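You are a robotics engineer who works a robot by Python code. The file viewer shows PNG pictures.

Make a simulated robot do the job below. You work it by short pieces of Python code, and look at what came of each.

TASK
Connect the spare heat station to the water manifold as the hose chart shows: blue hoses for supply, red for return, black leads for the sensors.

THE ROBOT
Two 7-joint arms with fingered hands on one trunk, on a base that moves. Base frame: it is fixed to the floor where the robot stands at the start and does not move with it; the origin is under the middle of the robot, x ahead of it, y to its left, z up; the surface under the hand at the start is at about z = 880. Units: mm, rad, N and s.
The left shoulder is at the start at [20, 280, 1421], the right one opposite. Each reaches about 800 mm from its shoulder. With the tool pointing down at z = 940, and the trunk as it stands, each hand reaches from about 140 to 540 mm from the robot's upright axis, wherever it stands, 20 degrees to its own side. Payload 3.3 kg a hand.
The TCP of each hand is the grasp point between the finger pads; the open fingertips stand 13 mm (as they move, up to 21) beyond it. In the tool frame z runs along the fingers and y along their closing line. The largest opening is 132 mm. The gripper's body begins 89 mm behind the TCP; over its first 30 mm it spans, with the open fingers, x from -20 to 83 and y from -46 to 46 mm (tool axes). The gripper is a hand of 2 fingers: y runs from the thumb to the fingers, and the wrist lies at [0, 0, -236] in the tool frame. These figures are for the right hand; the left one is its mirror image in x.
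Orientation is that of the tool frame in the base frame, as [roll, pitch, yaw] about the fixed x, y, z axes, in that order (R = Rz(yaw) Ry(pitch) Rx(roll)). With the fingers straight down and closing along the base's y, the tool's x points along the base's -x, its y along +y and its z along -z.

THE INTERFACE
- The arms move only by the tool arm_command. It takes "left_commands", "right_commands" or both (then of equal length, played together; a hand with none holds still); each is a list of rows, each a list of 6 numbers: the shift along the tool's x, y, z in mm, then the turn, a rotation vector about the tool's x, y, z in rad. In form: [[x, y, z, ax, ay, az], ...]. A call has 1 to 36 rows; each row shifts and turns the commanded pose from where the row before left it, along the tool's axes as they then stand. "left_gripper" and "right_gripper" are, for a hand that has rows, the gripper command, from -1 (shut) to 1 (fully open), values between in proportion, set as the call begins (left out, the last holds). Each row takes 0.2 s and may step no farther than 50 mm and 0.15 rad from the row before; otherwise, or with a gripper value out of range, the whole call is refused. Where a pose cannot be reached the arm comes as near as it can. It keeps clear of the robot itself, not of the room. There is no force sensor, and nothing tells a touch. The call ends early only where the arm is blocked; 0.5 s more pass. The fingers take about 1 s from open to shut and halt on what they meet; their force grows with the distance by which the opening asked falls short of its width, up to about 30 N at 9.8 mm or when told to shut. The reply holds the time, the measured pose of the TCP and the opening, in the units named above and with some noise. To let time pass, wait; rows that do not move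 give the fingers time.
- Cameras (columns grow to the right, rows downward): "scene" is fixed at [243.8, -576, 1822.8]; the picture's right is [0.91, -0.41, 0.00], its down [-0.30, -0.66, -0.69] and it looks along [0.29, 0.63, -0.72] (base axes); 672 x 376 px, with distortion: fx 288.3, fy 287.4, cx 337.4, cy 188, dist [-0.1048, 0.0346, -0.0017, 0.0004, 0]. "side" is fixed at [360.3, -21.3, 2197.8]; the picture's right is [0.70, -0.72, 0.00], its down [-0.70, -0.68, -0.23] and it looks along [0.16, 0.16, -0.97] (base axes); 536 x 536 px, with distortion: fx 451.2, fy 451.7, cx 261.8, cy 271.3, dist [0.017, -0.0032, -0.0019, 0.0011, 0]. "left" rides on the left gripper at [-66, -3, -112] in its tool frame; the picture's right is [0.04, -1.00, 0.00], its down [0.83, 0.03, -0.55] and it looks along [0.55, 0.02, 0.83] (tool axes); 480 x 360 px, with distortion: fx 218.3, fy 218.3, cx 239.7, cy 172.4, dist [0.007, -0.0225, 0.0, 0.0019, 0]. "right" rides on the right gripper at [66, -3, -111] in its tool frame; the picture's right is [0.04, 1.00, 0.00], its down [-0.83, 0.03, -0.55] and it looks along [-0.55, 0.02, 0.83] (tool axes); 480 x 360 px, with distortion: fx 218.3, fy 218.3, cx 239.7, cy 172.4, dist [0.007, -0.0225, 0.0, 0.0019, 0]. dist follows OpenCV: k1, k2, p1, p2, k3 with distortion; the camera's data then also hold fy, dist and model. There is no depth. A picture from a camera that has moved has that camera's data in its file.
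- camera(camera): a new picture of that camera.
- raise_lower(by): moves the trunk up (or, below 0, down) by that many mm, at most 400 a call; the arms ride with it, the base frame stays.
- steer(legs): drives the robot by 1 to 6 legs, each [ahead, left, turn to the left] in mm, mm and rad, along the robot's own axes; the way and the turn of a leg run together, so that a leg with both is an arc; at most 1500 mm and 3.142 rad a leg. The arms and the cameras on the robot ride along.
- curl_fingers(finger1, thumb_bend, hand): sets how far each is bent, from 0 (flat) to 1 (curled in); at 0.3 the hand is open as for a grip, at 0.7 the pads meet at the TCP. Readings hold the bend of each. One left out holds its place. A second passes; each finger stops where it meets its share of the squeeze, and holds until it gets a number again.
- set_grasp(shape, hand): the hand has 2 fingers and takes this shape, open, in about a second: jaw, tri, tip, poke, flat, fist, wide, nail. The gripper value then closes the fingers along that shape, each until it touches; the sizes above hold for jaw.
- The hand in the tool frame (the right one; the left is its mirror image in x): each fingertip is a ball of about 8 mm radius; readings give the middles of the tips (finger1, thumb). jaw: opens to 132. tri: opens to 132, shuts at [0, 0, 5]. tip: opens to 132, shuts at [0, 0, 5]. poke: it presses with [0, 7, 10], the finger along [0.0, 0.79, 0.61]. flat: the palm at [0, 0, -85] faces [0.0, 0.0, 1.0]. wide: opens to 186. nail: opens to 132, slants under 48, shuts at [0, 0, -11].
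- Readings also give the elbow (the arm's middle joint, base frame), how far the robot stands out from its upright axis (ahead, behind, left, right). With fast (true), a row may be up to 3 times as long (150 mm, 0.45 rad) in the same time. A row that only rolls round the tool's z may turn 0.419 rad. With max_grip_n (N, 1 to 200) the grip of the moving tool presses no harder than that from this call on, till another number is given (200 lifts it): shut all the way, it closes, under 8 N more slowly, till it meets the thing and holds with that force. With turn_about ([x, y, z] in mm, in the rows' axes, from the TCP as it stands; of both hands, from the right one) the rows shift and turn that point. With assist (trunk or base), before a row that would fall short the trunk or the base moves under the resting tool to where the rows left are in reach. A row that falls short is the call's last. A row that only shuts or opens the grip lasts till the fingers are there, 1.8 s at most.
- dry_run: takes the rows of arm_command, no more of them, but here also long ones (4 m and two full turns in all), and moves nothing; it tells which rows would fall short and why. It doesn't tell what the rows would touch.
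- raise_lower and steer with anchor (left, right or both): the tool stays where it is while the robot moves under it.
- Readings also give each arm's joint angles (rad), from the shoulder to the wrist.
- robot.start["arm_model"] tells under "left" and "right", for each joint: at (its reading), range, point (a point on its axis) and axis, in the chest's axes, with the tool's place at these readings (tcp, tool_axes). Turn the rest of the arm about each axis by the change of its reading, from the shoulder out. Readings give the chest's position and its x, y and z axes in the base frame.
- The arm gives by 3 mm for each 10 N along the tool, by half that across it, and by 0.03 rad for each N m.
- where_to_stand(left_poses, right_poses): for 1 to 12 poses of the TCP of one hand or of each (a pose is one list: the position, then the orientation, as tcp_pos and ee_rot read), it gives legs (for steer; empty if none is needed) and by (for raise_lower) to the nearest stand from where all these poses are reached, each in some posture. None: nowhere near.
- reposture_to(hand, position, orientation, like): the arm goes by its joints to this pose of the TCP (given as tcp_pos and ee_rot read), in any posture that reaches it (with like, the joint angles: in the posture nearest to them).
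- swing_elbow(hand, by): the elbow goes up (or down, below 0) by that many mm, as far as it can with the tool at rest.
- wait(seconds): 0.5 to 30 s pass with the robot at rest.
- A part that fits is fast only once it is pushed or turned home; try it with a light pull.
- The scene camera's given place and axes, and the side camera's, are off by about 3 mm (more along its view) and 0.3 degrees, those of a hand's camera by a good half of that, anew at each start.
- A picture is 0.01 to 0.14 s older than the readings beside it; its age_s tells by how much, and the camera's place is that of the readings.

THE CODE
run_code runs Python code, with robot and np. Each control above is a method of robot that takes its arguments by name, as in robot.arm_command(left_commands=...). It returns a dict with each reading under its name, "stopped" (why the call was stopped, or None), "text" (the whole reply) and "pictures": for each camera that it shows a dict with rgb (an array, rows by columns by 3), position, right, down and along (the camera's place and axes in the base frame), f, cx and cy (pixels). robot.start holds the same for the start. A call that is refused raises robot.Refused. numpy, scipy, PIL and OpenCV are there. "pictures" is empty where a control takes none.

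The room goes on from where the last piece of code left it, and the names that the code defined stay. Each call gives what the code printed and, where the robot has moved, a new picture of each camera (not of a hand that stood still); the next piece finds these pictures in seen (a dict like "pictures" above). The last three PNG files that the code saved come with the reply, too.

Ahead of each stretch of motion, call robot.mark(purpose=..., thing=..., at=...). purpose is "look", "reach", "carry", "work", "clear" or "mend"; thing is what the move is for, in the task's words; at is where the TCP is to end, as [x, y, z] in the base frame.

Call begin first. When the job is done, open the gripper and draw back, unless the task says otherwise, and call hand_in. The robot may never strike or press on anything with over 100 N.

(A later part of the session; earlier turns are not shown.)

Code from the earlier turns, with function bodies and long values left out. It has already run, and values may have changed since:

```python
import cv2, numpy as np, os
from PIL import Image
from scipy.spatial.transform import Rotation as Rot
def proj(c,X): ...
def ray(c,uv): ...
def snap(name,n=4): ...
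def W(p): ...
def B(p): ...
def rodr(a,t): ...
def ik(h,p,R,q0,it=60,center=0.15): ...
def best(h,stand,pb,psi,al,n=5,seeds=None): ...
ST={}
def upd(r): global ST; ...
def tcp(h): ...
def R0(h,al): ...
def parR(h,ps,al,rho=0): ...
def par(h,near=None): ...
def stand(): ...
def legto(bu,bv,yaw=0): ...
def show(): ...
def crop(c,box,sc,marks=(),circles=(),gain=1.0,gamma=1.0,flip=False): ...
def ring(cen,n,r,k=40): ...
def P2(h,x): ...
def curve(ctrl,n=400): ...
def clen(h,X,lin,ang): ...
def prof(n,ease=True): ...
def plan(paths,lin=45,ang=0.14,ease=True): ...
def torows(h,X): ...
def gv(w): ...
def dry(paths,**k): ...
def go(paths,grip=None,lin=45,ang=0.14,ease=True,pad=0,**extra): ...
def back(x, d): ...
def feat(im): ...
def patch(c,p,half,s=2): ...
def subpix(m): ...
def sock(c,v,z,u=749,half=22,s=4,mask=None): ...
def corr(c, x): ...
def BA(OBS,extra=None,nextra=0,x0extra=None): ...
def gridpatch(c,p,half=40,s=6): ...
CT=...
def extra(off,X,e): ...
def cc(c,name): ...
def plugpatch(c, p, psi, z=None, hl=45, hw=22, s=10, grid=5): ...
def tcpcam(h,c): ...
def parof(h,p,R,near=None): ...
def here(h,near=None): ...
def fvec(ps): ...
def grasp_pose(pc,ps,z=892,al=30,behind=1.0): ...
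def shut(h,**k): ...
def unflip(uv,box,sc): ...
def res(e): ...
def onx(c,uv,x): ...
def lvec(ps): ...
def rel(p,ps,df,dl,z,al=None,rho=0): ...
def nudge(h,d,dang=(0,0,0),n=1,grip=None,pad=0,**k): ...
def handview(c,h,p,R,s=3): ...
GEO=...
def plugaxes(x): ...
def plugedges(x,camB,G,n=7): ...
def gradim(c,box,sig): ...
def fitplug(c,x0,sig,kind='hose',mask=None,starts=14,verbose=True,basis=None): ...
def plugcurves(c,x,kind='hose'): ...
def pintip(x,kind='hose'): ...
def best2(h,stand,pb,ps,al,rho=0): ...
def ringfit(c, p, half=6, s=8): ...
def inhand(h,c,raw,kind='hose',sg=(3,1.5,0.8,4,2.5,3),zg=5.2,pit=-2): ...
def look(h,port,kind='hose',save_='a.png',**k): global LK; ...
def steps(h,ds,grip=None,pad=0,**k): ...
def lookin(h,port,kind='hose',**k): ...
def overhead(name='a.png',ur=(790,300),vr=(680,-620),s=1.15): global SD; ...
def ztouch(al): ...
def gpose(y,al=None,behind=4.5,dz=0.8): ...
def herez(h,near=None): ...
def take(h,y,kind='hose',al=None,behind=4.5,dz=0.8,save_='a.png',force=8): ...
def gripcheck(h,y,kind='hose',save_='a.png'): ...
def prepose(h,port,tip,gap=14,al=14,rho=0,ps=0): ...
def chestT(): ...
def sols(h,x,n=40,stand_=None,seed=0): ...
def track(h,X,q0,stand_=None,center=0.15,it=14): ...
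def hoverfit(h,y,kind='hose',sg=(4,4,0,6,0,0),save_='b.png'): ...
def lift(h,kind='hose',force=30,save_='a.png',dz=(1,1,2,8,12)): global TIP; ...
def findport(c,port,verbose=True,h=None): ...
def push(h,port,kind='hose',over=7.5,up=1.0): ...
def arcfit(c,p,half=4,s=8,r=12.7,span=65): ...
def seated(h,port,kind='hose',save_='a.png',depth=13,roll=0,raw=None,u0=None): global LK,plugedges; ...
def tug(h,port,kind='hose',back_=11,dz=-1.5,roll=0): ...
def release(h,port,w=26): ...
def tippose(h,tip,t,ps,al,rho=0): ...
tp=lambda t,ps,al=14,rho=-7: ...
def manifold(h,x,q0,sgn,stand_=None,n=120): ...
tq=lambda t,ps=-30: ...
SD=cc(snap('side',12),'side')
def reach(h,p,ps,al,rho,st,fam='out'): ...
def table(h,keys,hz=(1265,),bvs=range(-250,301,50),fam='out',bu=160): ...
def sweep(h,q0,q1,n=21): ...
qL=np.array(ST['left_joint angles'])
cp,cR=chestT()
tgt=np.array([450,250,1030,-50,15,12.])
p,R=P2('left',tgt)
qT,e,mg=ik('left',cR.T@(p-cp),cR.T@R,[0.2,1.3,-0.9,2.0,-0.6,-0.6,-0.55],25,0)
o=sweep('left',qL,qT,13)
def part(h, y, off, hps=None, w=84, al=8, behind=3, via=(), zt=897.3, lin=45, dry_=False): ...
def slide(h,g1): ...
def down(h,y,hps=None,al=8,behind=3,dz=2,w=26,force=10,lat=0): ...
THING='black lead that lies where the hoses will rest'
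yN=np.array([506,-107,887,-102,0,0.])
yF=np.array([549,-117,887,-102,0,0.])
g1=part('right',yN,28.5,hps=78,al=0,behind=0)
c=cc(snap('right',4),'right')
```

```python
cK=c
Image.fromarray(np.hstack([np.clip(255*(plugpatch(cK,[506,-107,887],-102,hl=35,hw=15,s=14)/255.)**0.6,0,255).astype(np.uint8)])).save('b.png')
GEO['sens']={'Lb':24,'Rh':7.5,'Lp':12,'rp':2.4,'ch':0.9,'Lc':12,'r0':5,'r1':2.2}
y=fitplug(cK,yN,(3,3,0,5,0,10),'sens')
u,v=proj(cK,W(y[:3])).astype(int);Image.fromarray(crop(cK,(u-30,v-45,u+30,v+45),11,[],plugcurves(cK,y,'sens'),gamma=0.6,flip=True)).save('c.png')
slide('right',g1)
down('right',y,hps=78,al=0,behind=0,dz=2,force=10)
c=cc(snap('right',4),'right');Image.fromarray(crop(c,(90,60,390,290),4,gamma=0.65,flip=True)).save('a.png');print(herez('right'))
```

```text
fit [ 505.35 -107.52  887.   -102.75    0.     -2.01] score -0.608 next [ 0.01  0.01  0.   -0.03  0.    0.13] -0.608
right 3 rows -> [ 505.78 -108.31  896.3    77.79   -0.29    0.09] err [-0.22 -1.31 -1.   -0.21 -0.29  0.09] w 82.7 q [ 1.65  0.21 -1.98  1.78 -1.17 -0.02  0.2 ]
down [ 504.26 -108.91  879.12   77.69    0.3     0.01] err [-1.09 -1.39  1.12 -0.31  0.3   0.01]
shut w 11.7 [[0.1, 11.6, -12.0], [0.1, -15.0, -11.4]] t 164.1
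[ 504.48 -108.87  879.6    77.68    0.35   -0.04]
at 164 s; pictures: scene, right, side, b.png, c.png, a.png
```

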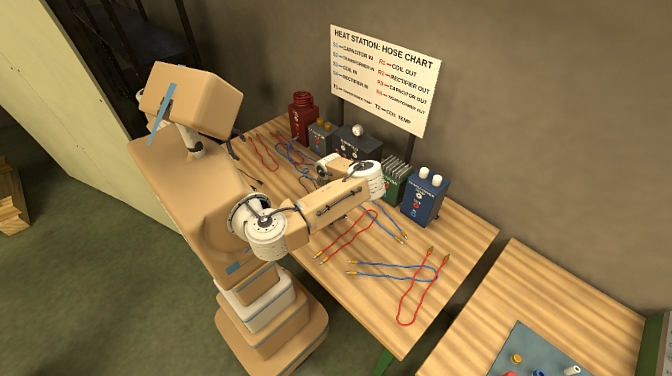

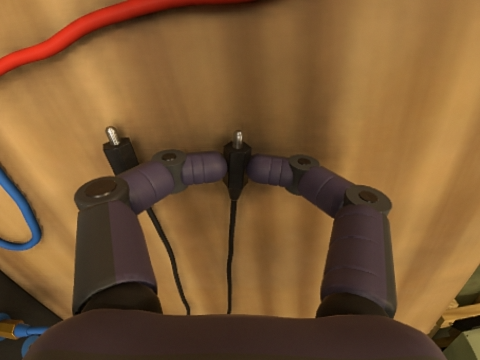

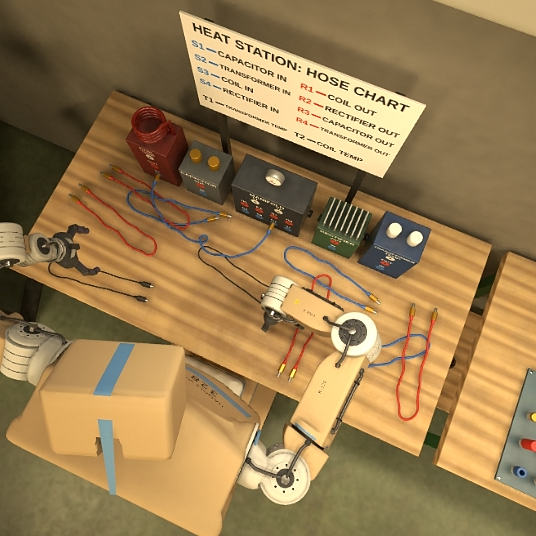

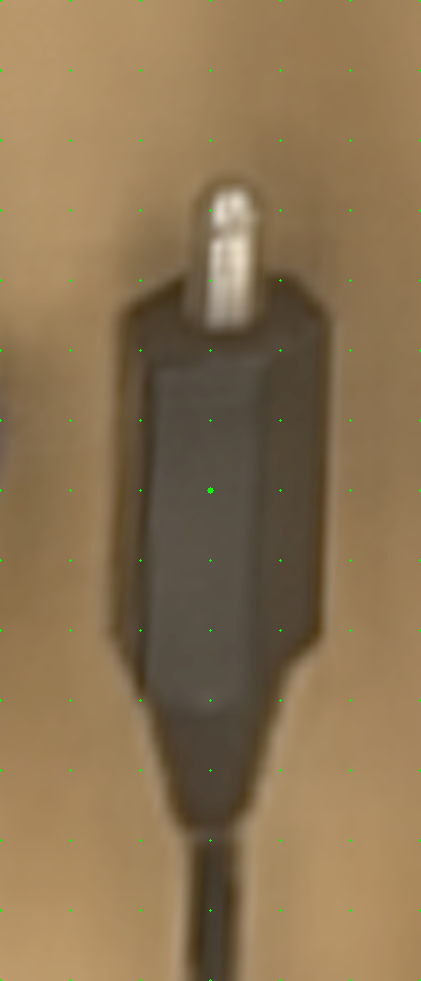

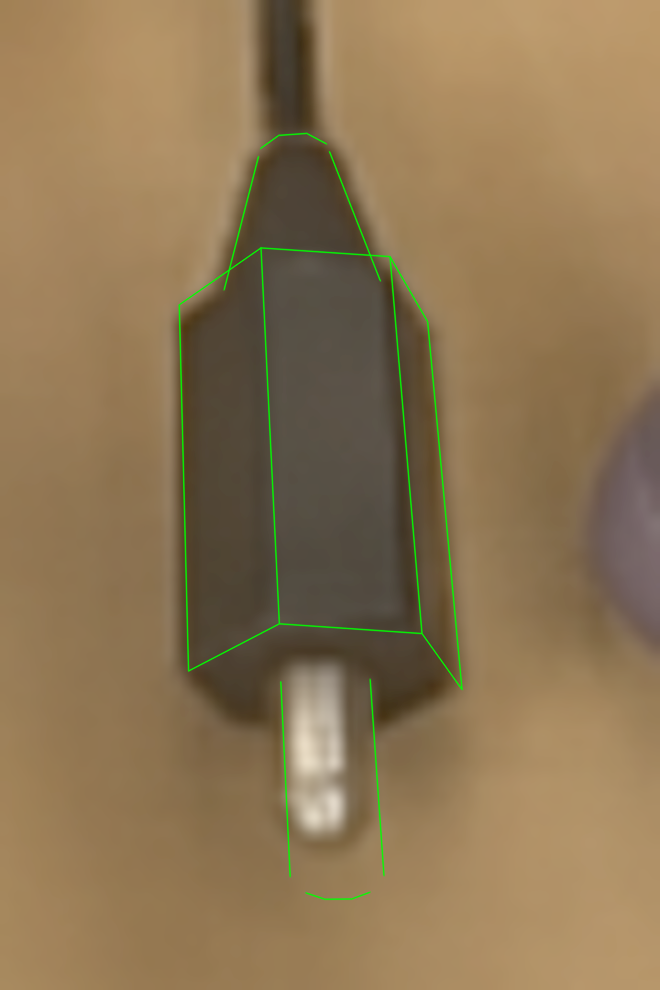

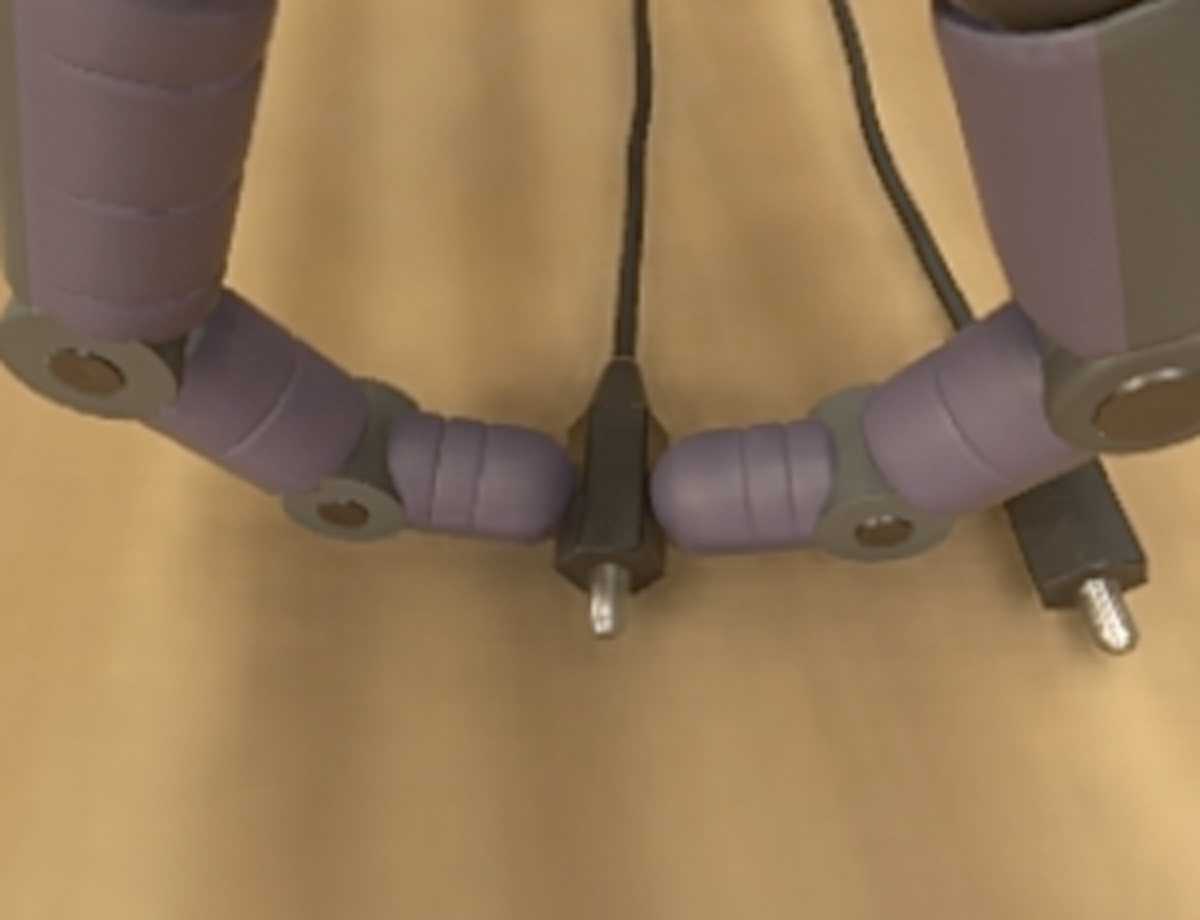

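```python
GEO['sens']={'Lb':23.5,'Rh':7.5,'Lp':10,'rp':2.7,'ch':1.5,'Lc':12,'r0':5,'r1':2.3}
x0=herez('right');e=np.array([388,-72,880,132,0,0.])
path=[x0,x0+[0,0,16,0,0,0],np.r_[e[:2],897,e[3],0,0],e]
dry({'right':path})
robot.mark(purpose='carry',thing=THING,at=W(e[:3]).tolist())
go({'right':path},lin=30,max_grip_n=20)
c=cc(snap('right',3),'right');Image.fromarray(crop(c,(90,60,390,290),3,gamma=0.65,flip=True)).save('a.png')
overhead('b.png',(790,300),(200,-450),2.1)
```

```text
8 rows: every row is in reach
right fingertips at the last pose, as now bent (base frame): [[385.0, 57.0, 891.0], [397.0, 80.0, 891.0]]
right 9 rows -> [389.59 -72.29 880.8  132.46  -0.     0.26] err [ 1.59 -0.29  0.8   0.46 -0.    0.26] w 7.4 q [ 1.63  0.   -2.04  2.12 -1.14 -0.2  -0.25]
at 166 s; pictures: scene, right, side, a.png, b.png
```

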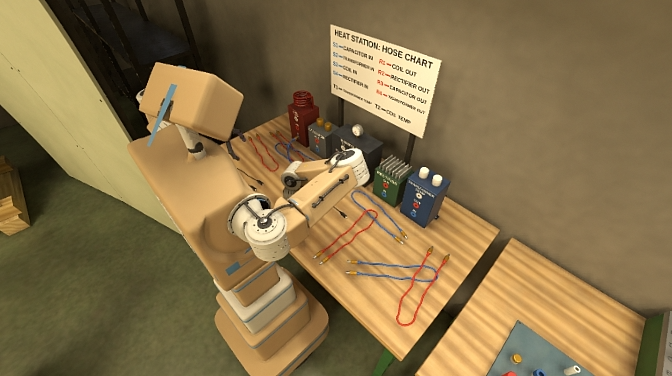

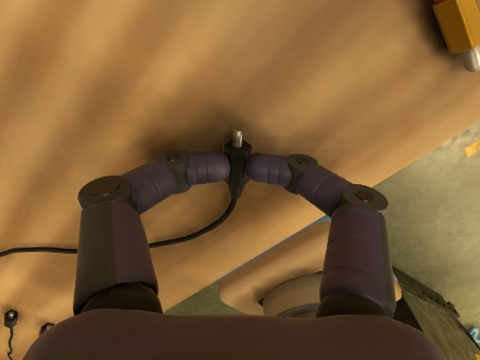

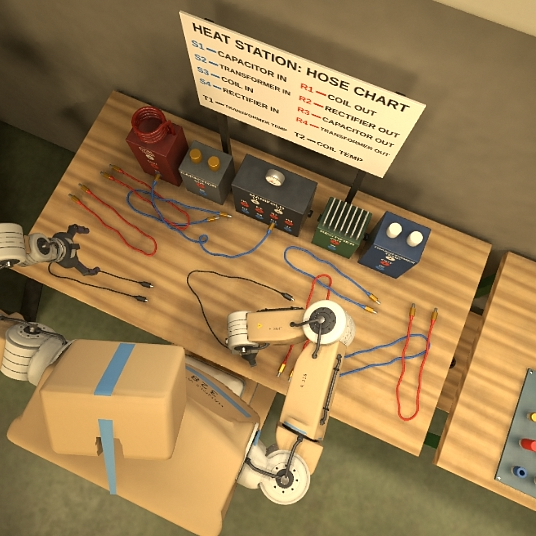

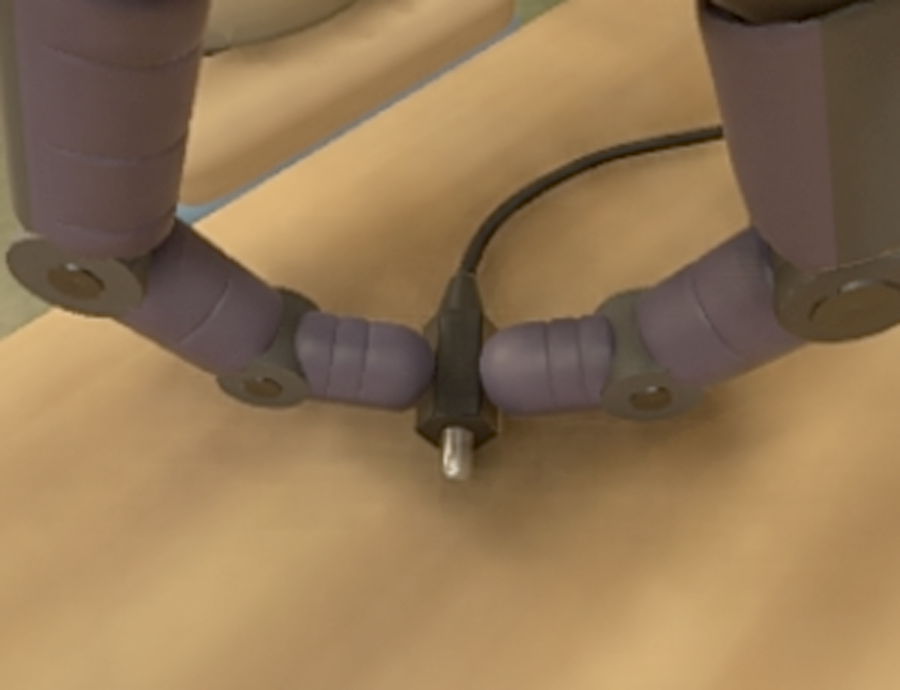

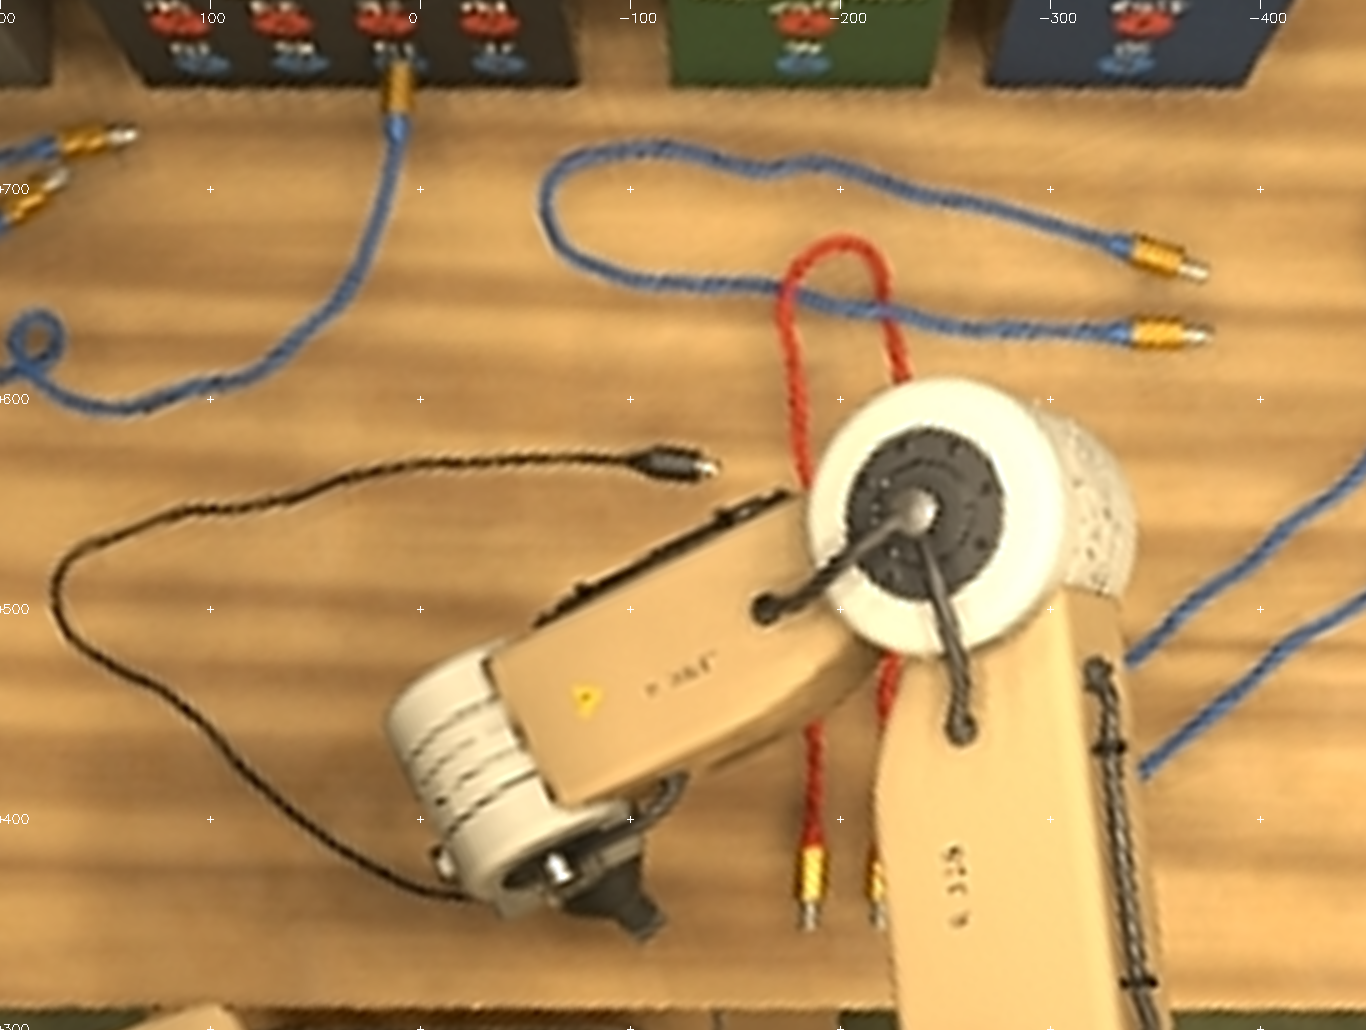

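```python
yF=np.array([569,-120,887,-97,0,0.])
x0=herez('right',132);g=rel(yF[:2],83,0,0,ztouch(0)+1.0,0)
robot.mark(purpose='reach',thing=THING,at=W(g[:3]).tolist())
pl=plan({'right':[x0,x0+[0,0,42,0,0,0],g+[0,0,45,0,0,0],g+[0,0,9,0,0,0]]},40)['right']
upd(robot.arm_command(right_commands=[[0.]*6]+torows('right',pl),right_gripper=gv(30)))
print(herez('right',83)-g)
y=hoverfit('right',yF,'sens',sg=(3,3,0,5,0,20),save_='a.png')
```

```text
[ 0.63  0.68  7.66 -0.3   0.02 -0.17]
fit [ 568.38 -121.92  887.    -90.07    0.     -2.45] score -0.623 next [-0.07  0.18  0.    0.2   0.    7.5 ] -0.615
at 170 s; pictures: scene, right, side, a.png
```

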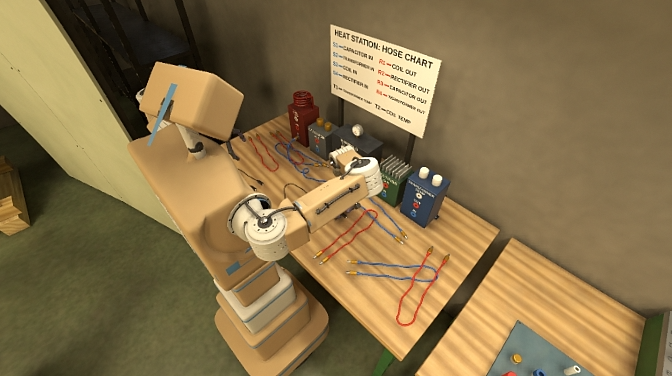

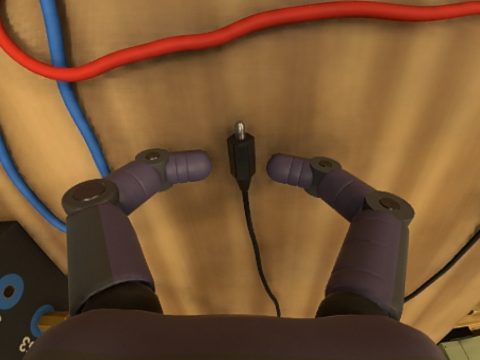

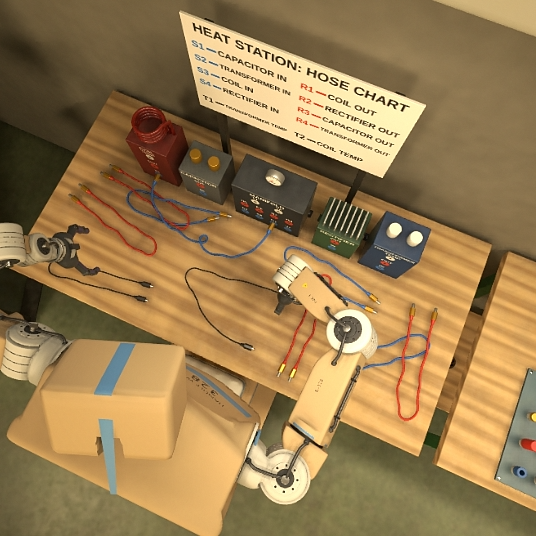

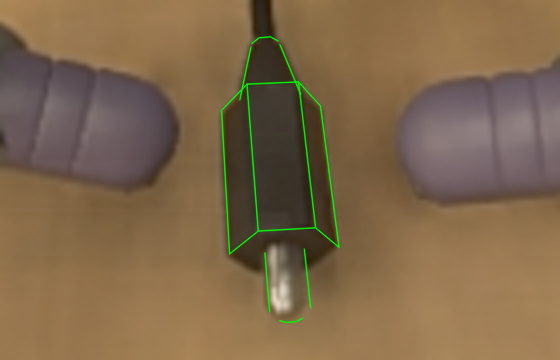

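```python
g=rel(y[:2],90,0,0,ztouch(0)+0.6,0);go({'right':[herez('right',85),g]},lin=6)
shut('right',max_grip_n=10)
x0=herez('right',90);e=np.array([452,-28,878.5,140,0,0.])
path=[x0,x0+[0,0,16,0,0,0],np.r_[e[:2],897,e[3],0,0],e]
robot.mark(purpose='carry',thing=THING,at=W(e[:3]).tolist())
go({'right':path},lin=32,max_grip_n=15)
c=cc(snap('right',3),'right');Image.fromarray(crop(c,(90,60,390,290),3,gamma=0.65,flip=True)).save('a.png')
overhead('b.png',(790,300),(200,-450),2.1)
```

```text
right 2 rows -> [ 566.67 -121.76  877.5    90.11   -0.11    0.03] err [-1.71  0.16  0.9   0.11 -0.11  0.03] w 30.4 q [ 1.62  0.17 -2.05  1.45 -1.1   0.09 -0.28]
shut w 17.7 [[-0.2, 15.0, -11.3], [0.7, -18.4, -10.7]] t 171.1
right 8 rows -> [449.12 -31.25 879.   140.25   0.17  -0.21] err [-2.88 -3.25  0.5   0.25  0.17 -0.21] w 9.5 q [ 1.68 -0.08 -2.06  1.8  -1.06 -0.02 -0.59]
at 173 s; pictures: scene, right, side, a.png, b.png
```

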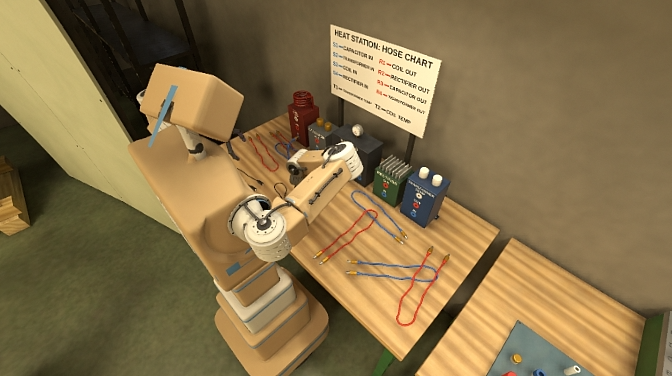

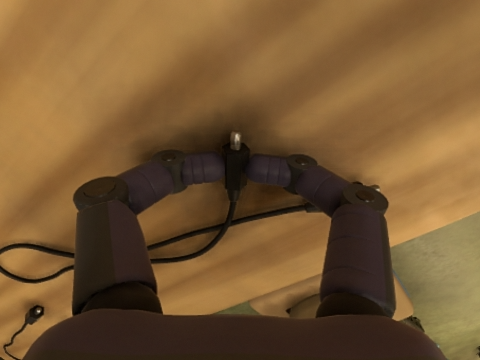

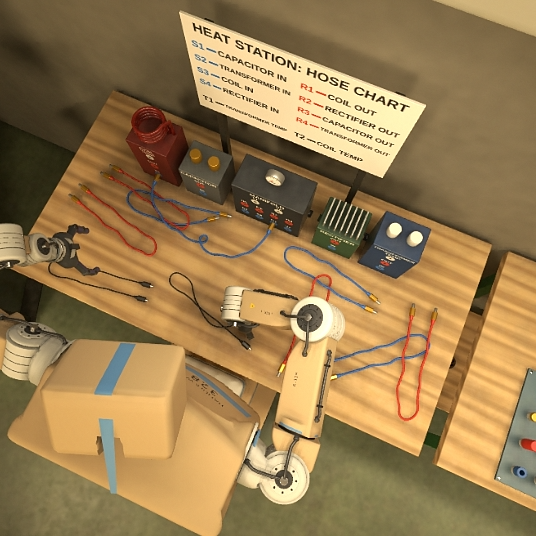

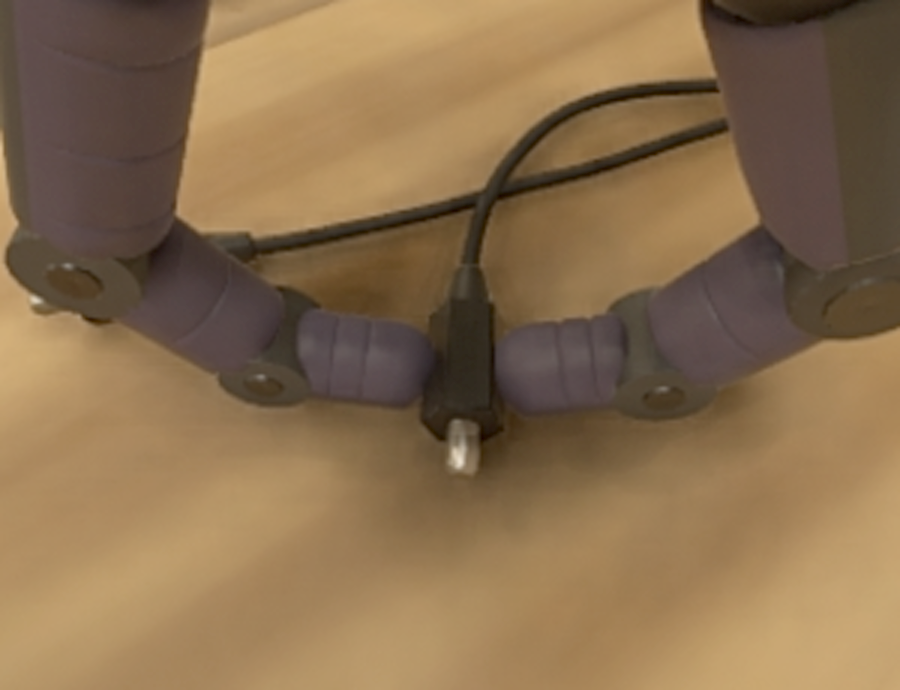

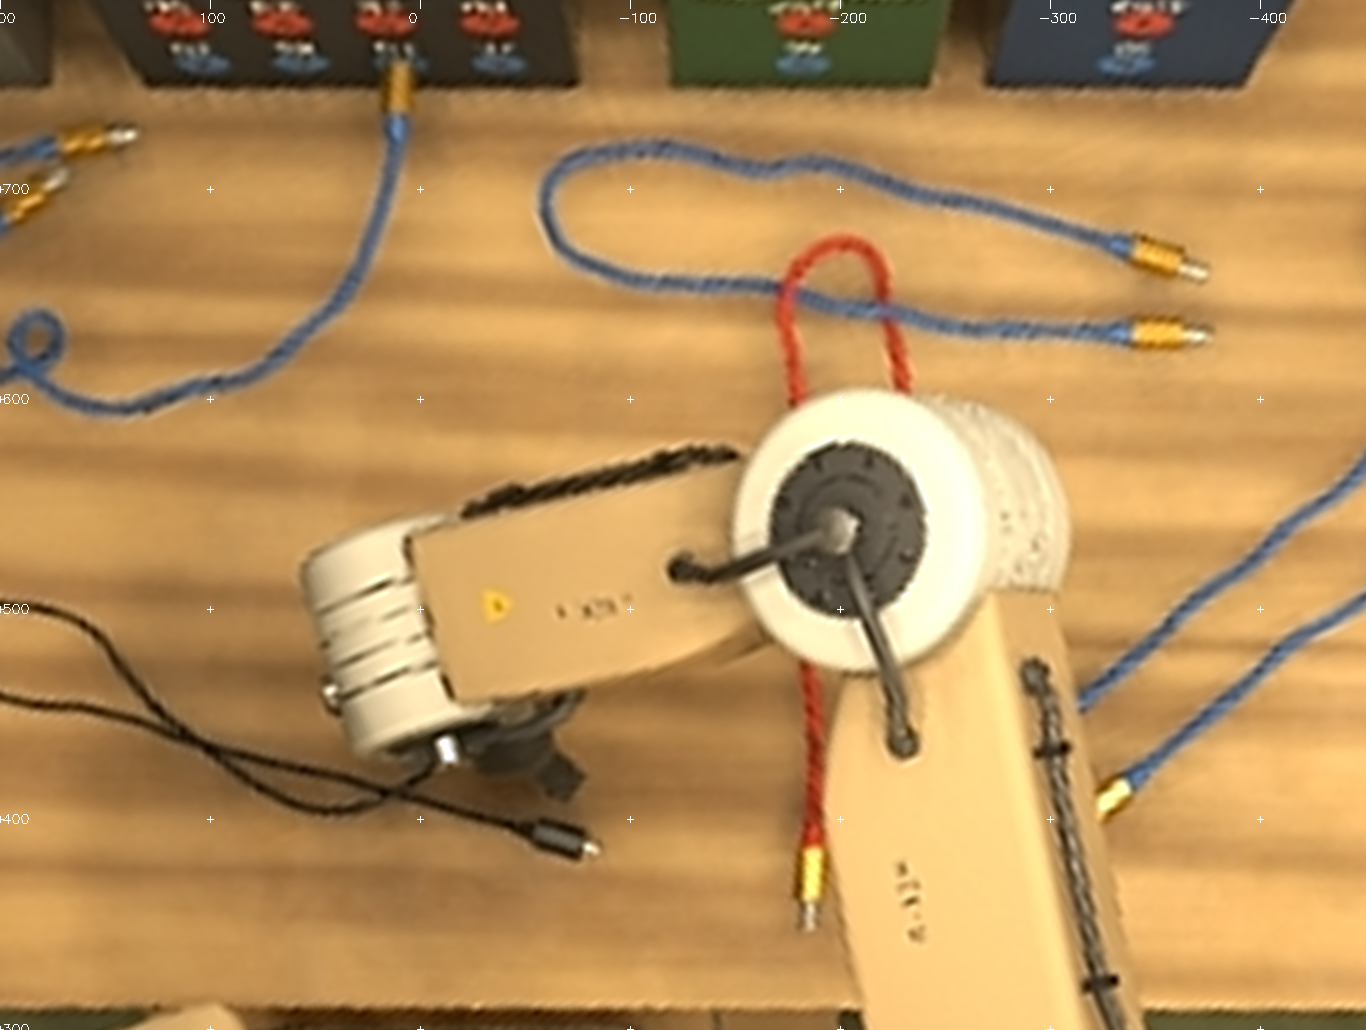

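```python
ct=CT['right']
def toolpt(uv,x=10):
    d=ray(ct,uv);t=(x-ct['position'][0])/d[0];return ct['position']+t*d
print('w83',[toolpt(p).round(0) for p in[(79,197),(136,155),(390,203),(348,161),(52,203),(415,208)]])
print('w30',[toolpt(p).round(0) for p in[(89,196),(152,156),(388,205),(324,164),(61,200),(414,208)]])
print('w11',[toolpt(p).round(0) for p in[(101,190),(169,157),(368,198),(304,162),(74,196),(390,200)]])
print('w132',[toolpt(p).round(0) for p in[(89,194),(102,154),(387,200),(372,162),(63,196),(412,205)]])
yI=fitplug(SD,[667,-349,887,-108,0,0],(2,2,0,3,0,0));yO=fitplug(SD,[632,-352,887,-92,0,0],(2,2,0,3,0,0))
```

```text
w83 [array([ 10., -62., -48.]), array([ 10., -53., -15.]), array([ 10.,  60., -46.]), array([ 10.,  56., -13.]), array([ 10., -69., -52.]), array([ 10.,  68., -49.])]
w30 [array([ 10., -58., -47.]), array([ 10., -45., -15.]), array([ 10.,  58., -47.]), array([ 10.,  42., -17.]), array([ 10., -67., -50.]), array([ 10.,  68., -49.])]
w11 [array([ 10., -56., -44.]), array([ 10., -36., -16.]), array([ 10.,  52., -43.]), array([ 10.,  33., -16.]), array([ 10., -64., -48.]), array([ 10.,  61., -44.])]
w132 [array([ 10., -59., -46.]), array([ 10., -70., -15.]), array([ 10.,  60., -44.]), array([ 10.,  69., -13.]), array([ 10., -68., -48.]), array([ 10.,  68., -47.])]
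fit [ 667.23 -349.2   887.   -108.92    0.      0.  ] score -0.751 next [-0.01 -0.09  0.   -0.1   0.    0.  ] -0.751
fit [ 630.13 -349.32  887.    -90.38    0.      0.  ] score -0.745 next [-0.02  0.05  0.    0.01  0.    0.  ] -0.745
at 173 s; pictures: none, as the robot has not moved
```

```python
THING='blue hose S2 - TRANSFORMER IN'
T52=[0,-34,5]
a0=tippose('right',[649,-345,891.5],T52,-109,8,10);print(a0)
hv=a0+[-2,0,26,0,0,0]
x0=herez('right',140)
path=[x0,x0+[0,0,50,-10,0,0],[560,-200,985,20,8,0],hv+[-25,15,50,35,0,-3],hv]
pl=plan({'right':path},45,0.149)['right'];print(len(pl))
rows=[[0.]*6]+torows('right',pl)
print(robot.dry_run(right_commands=rows)['text'])
```

```text
[ 680.07 -354.96  902.28 -109.      8.     10.  ]
32
every row is in reach
right fingertips at the last pose, as now bent (base frame): [[768.0, -98.0, 942.0], [743.0, -98.0, 938.0]]
at 173 s; pictures: scene, side
```

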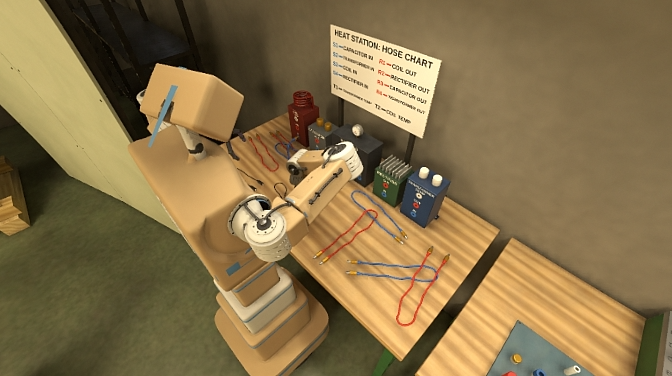

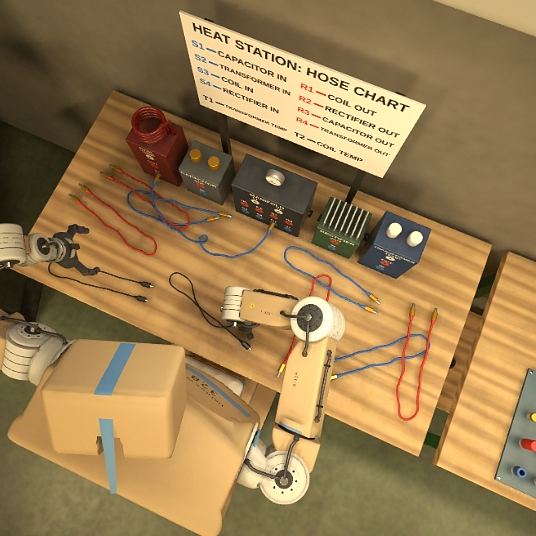

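```python
HP=np.array([[x,s*y,z] for x in(-11,11) for s in(1,-1) for y,z in((69,-47),(62,-15),(45,-95))]+[[83,s*20,z] for s in(1,-1) for z in(-90,-125)]+[[-22,0,-95]]+[[48*np.cos(a),48*np.sin(a),z] for a in np.arange(8)*np.pi/4 for z in(-150,-190)],float)
def clear(h,X):
    m=-1e9
    for x in X:
        p,R=P2(h,x);P=B(p+(HP*[1 if h=='right' else -1,1,1])@R.T);k=P[:,2]<1090
        if k.any(): m=max(m,P[k,0].max())
    return 748.6-m
print('clearance',clear('right',pl),clear('right',[a0]))
robot.mark(purpose='reach',thing=THING,at=W([667,-349,880]).tolist())
upd(robot.arm_command(right_commands=rows,right_gripper=gv(30)))
print(herez('right',-109)-hv);show()
c=cc(snap('right',4),'right');yI=fitplug(c,yI,(3,3,0,4,0,15));yO=fitplug(c,yO,(3,3,0,4,0,15))
Image.fromarray(crop(c,(60,40,420,290),3.5,[],plugcurves(c,yI)+plugcurves(c,yO),gamma=0.65,flip=True)).save('a.png')
```

```text
clearance 7.991910940321077 5.991910940321077
[ 2.42 -1.14  1.95  0.09  0.02 -0.15]
t 180.9 stand [161.85  26.17  -0.28] chest [147.2, 80.8, 1275.0]
left [447.29 427.31 992.8  -50.02  14.88  11.89] w 93.3 q [ 0.56  1.55 -0.47  2.48 -1.38 -0.17  0.  ] tips [[0.0, 55.6, 5.2], [0.5, -55.5, 5.0]]
right [ 680.55 -356.17  930.   -109.      8.2     9.96] w 29.3 q [ 1.61  0.46 -1.92  0.94 -1.3  -0.01  2.43] tips [[-0.3, 23.2, -10.6], [-0.4, -22.6, -11.2]]
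fit [ 666.9  -350.95  887.   -107.57    0.      3.8 ] score -0.747 next [ 0.01  0.01  0.   -0.03  0.   -0.04] -0.746
fit [ 631.4  -349.76  887.    -88.26    0.     10.97] score -0.541 next [ 0.01 -0.01  0.   -0.06  0.    0.04] -0.541
at 181 s; pictures: scene, right, side, a.png
```

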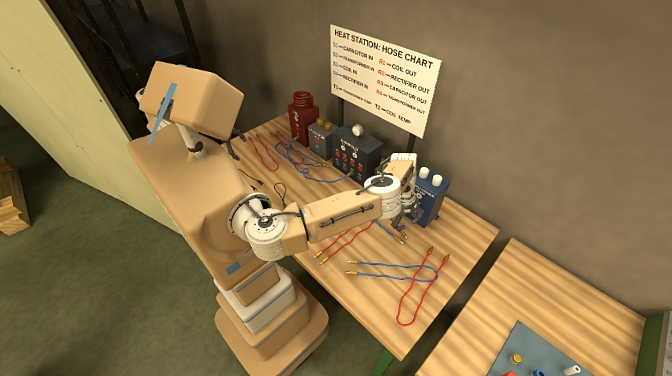

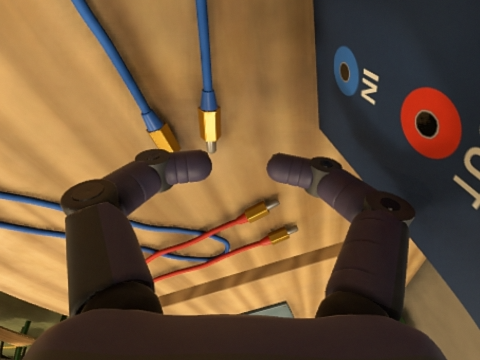

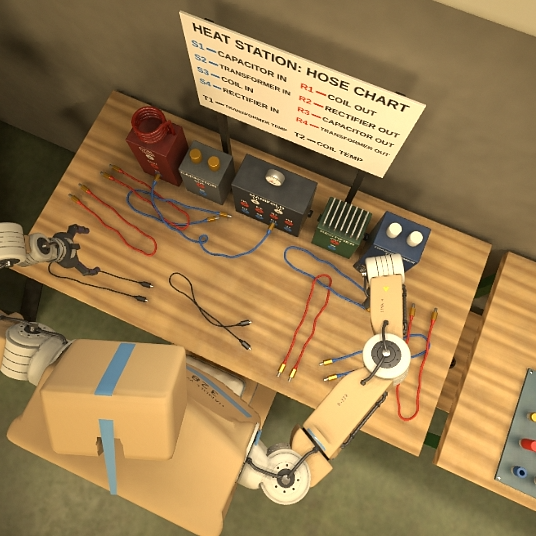

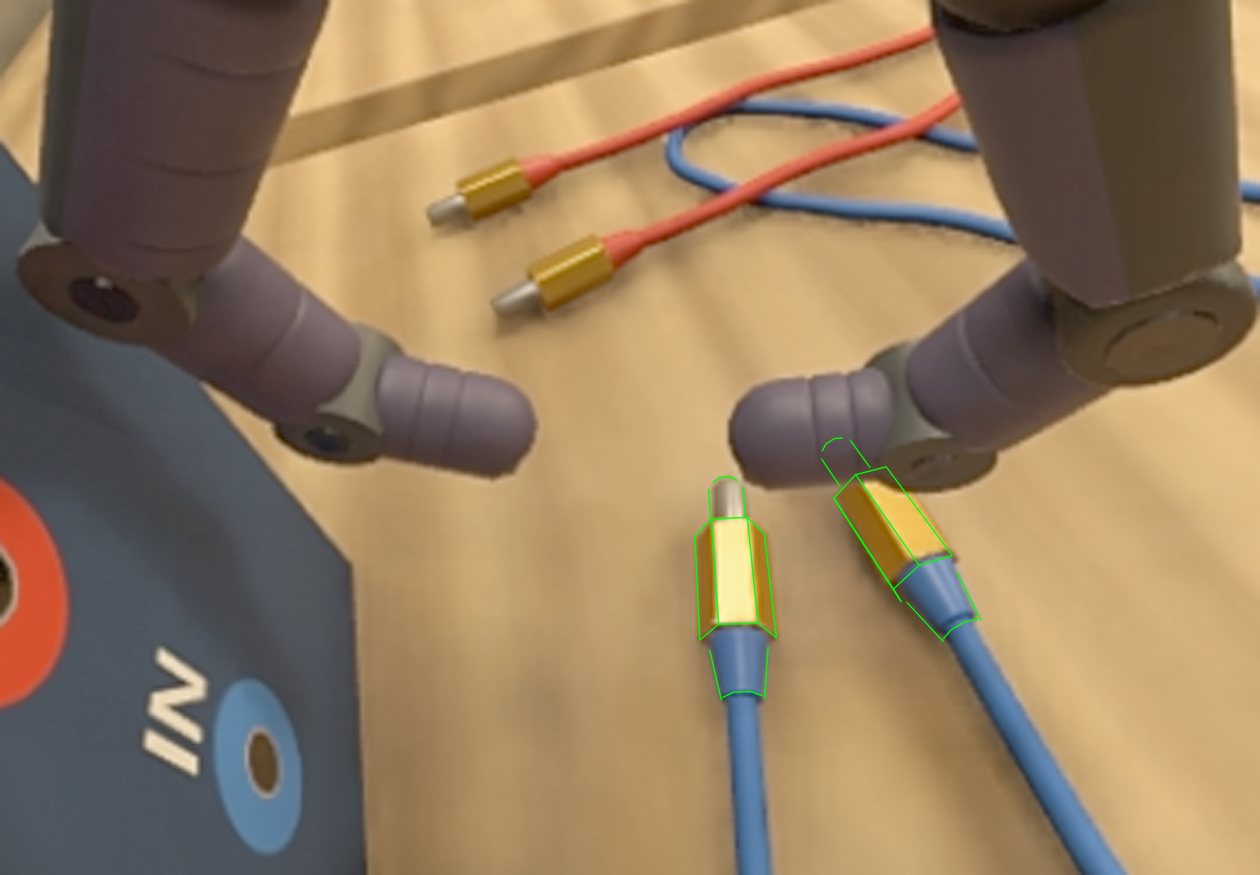

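```python
a0=tippose('right',[649,-346,891.8],T52,-108,8,10);a1=tippose('right',[616,-347,891.8],T52,-108,8,10)
x=herez('right',-109)
X=np.array([x,x+(a0-x)*.25,x+(a0-x)*.7,a0,a0+(a1-a0)*.15,a0+(a1-a0)*.5,a0+(a1-a0)*.85,a1])
upd(robot.arm_command(right_commands=torows('right',X),right_gripper=gv(53)))
print(herez('right',-108)-a1,ST['right_fingertips'])
c=cc(snap('right',4),'right');yI=fitplug(c,yI,(3,3,0,4,0,15))
Image.fromarray(crop(c,(60,40,420,290),3.5,[],plugcurves(c,yI),gamma=0.65,flip=True)).save('a.png')
```

```text
[-0.86 -0.09 -0.85 -0.31  0.11  0.12] [[0.0, 34.1, -8.2], [0.2, -34.5, -7.3]]
fit [ 667.67 -350.29  887.   -107.34    0.      4.66] score -0.691 next [-0.07 -0.36  0.   -0.15  0.    0.33] -0.691
at 183 s; pictures: scene, right, side, a.png
```

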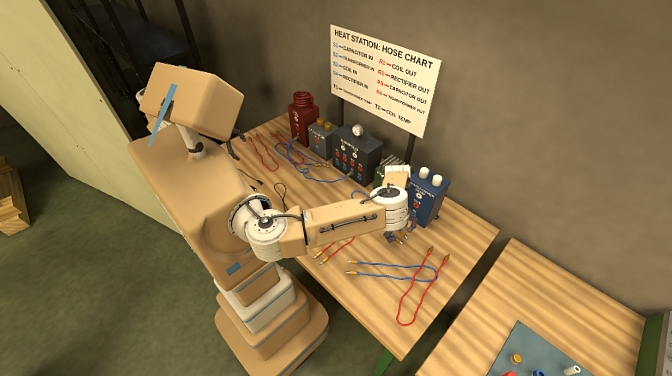

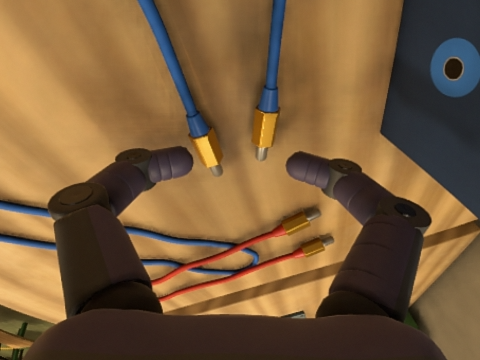

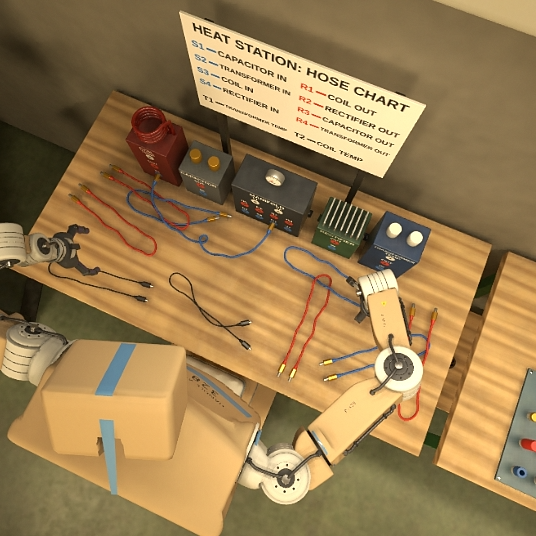

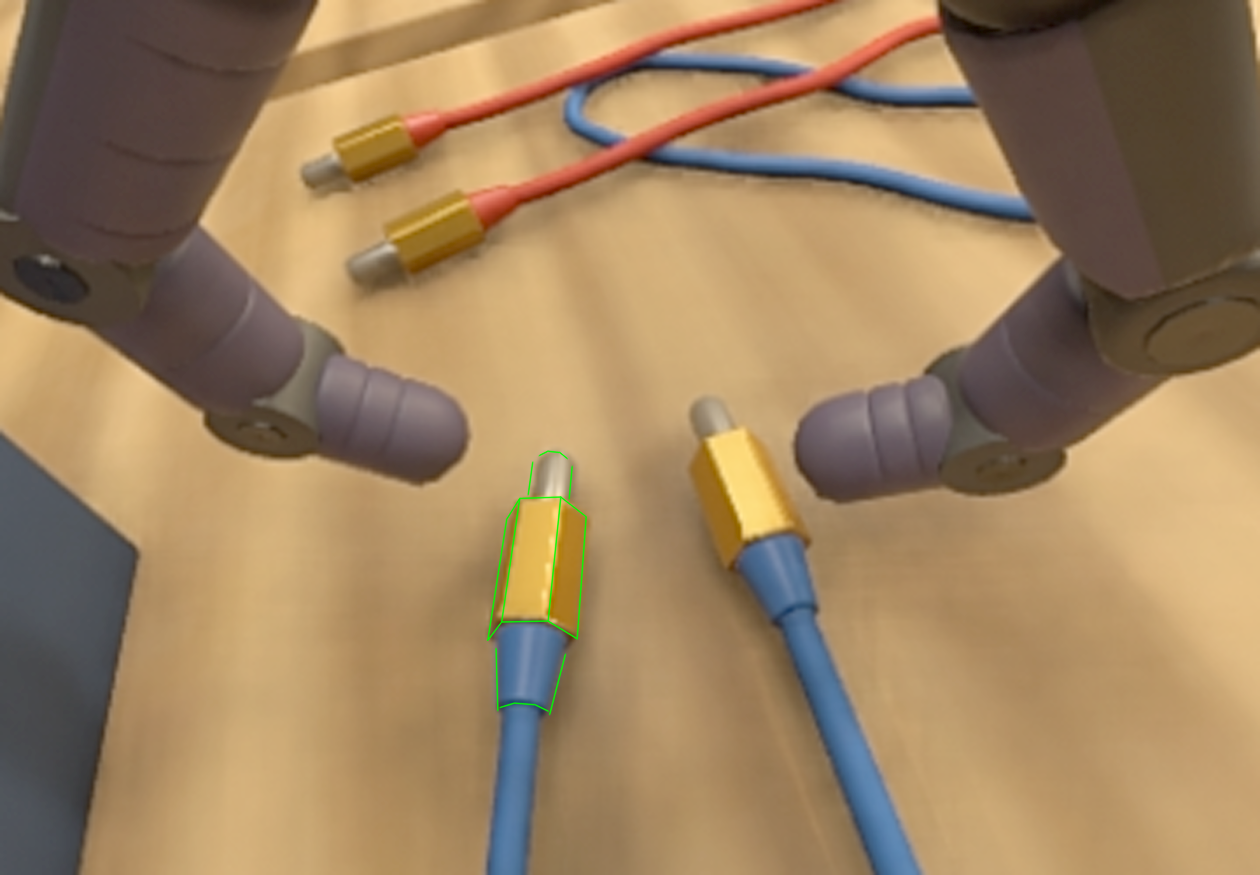

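```python
robot.mark(purpose='mend',thing=THING,at=W(a0[:3]).tolist())
a0=tippose('right',[649.5,-346,892.5],T52,-108,8,10)
go({'right':[herez('right',-108),a0]},lin=18)
upd(robot.curl_fingers(finger1=0.545,thumb_bend=0.545,hand='right'))
print(ST['right_fingertips'],ST['right_bend'],herez('right',-108)-a0)
c=cc(snap('right',3),'right');Image.fromarray(crop(c,(60,40,420,290),3,gamma=0.65,flip=True)).save('a.png')
```

```text
right 2 rows -> [ 679.75 -353.11  902.1  -107.83    7.57   10.15] err [-0.99  2.31 -1.18  0.17 -0.43  0.15] w 51.6 q [ 1.58  0.45 -1.99  0.96 -1.21  0.02  2.45]
[[-0.3, 33.8, 4.8], [-0.4, -25.8, -3.5]] [0.55, 0.51] [-2.22  1.88 -0.43  0.04 -0.22  0.12]
at 185 s; pictures: scene, right, side, a.png
```

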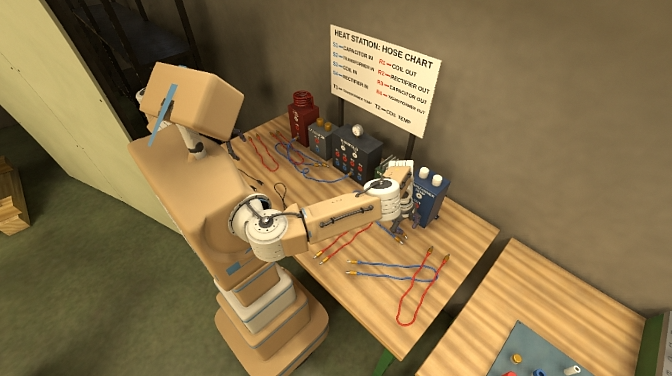

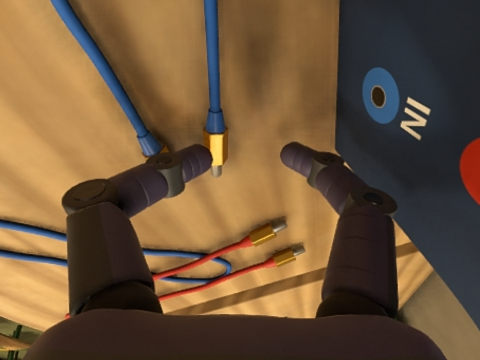

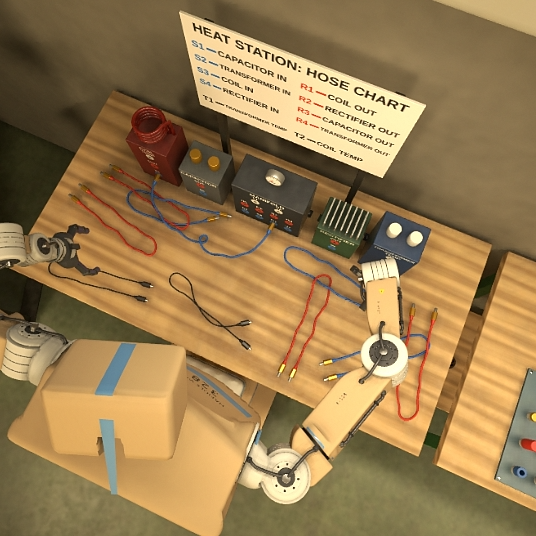

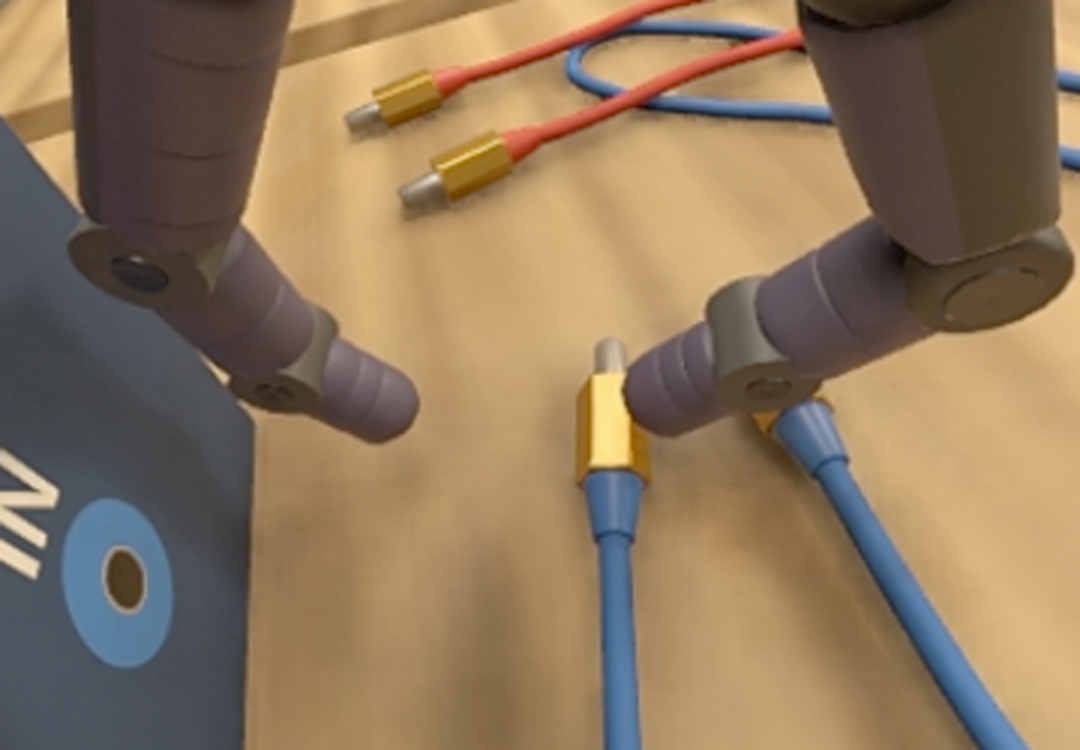

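```python
a1=tippose('right',[616,-347,892],T52,-108,8,10)
x=herez('right',-108);d=a1-x
X=np.array([x,x+d*.12+[0,0,1,0,0,0],x+d*.22+[0,0,.5,0,0,0],x+d*.3,x+d*.55,x+d*.85,a1])
upd(robot.arm_command(right_commands=torows('right',X)))
print(herez('right',-108)-a1,ST['right_fingertips'])
c=cc(snap('right',4),'right');yI=fitplug(c,yI,(4,4,0,6,0,15))
Image.fromarray(crop(c,(60,40,420,290),3,[],plugcurves(c,yI),gamma=0.65,flip=True)).save('a.png')
```

```text
[ 2.   -1.62 -0.26  0.24  0.32  0.05] [[-0.3, 33.8, 4.8], [-0.3, -34.2, 4.5]]
fit [ 666.58 -351.36  887.   -108.91    0.      3.5 ] score -0.743 next [0.24 0.06 0.   1.58 0.   1.53] -0.713
at 186 s; pictures: scene, right, side, a.png
```

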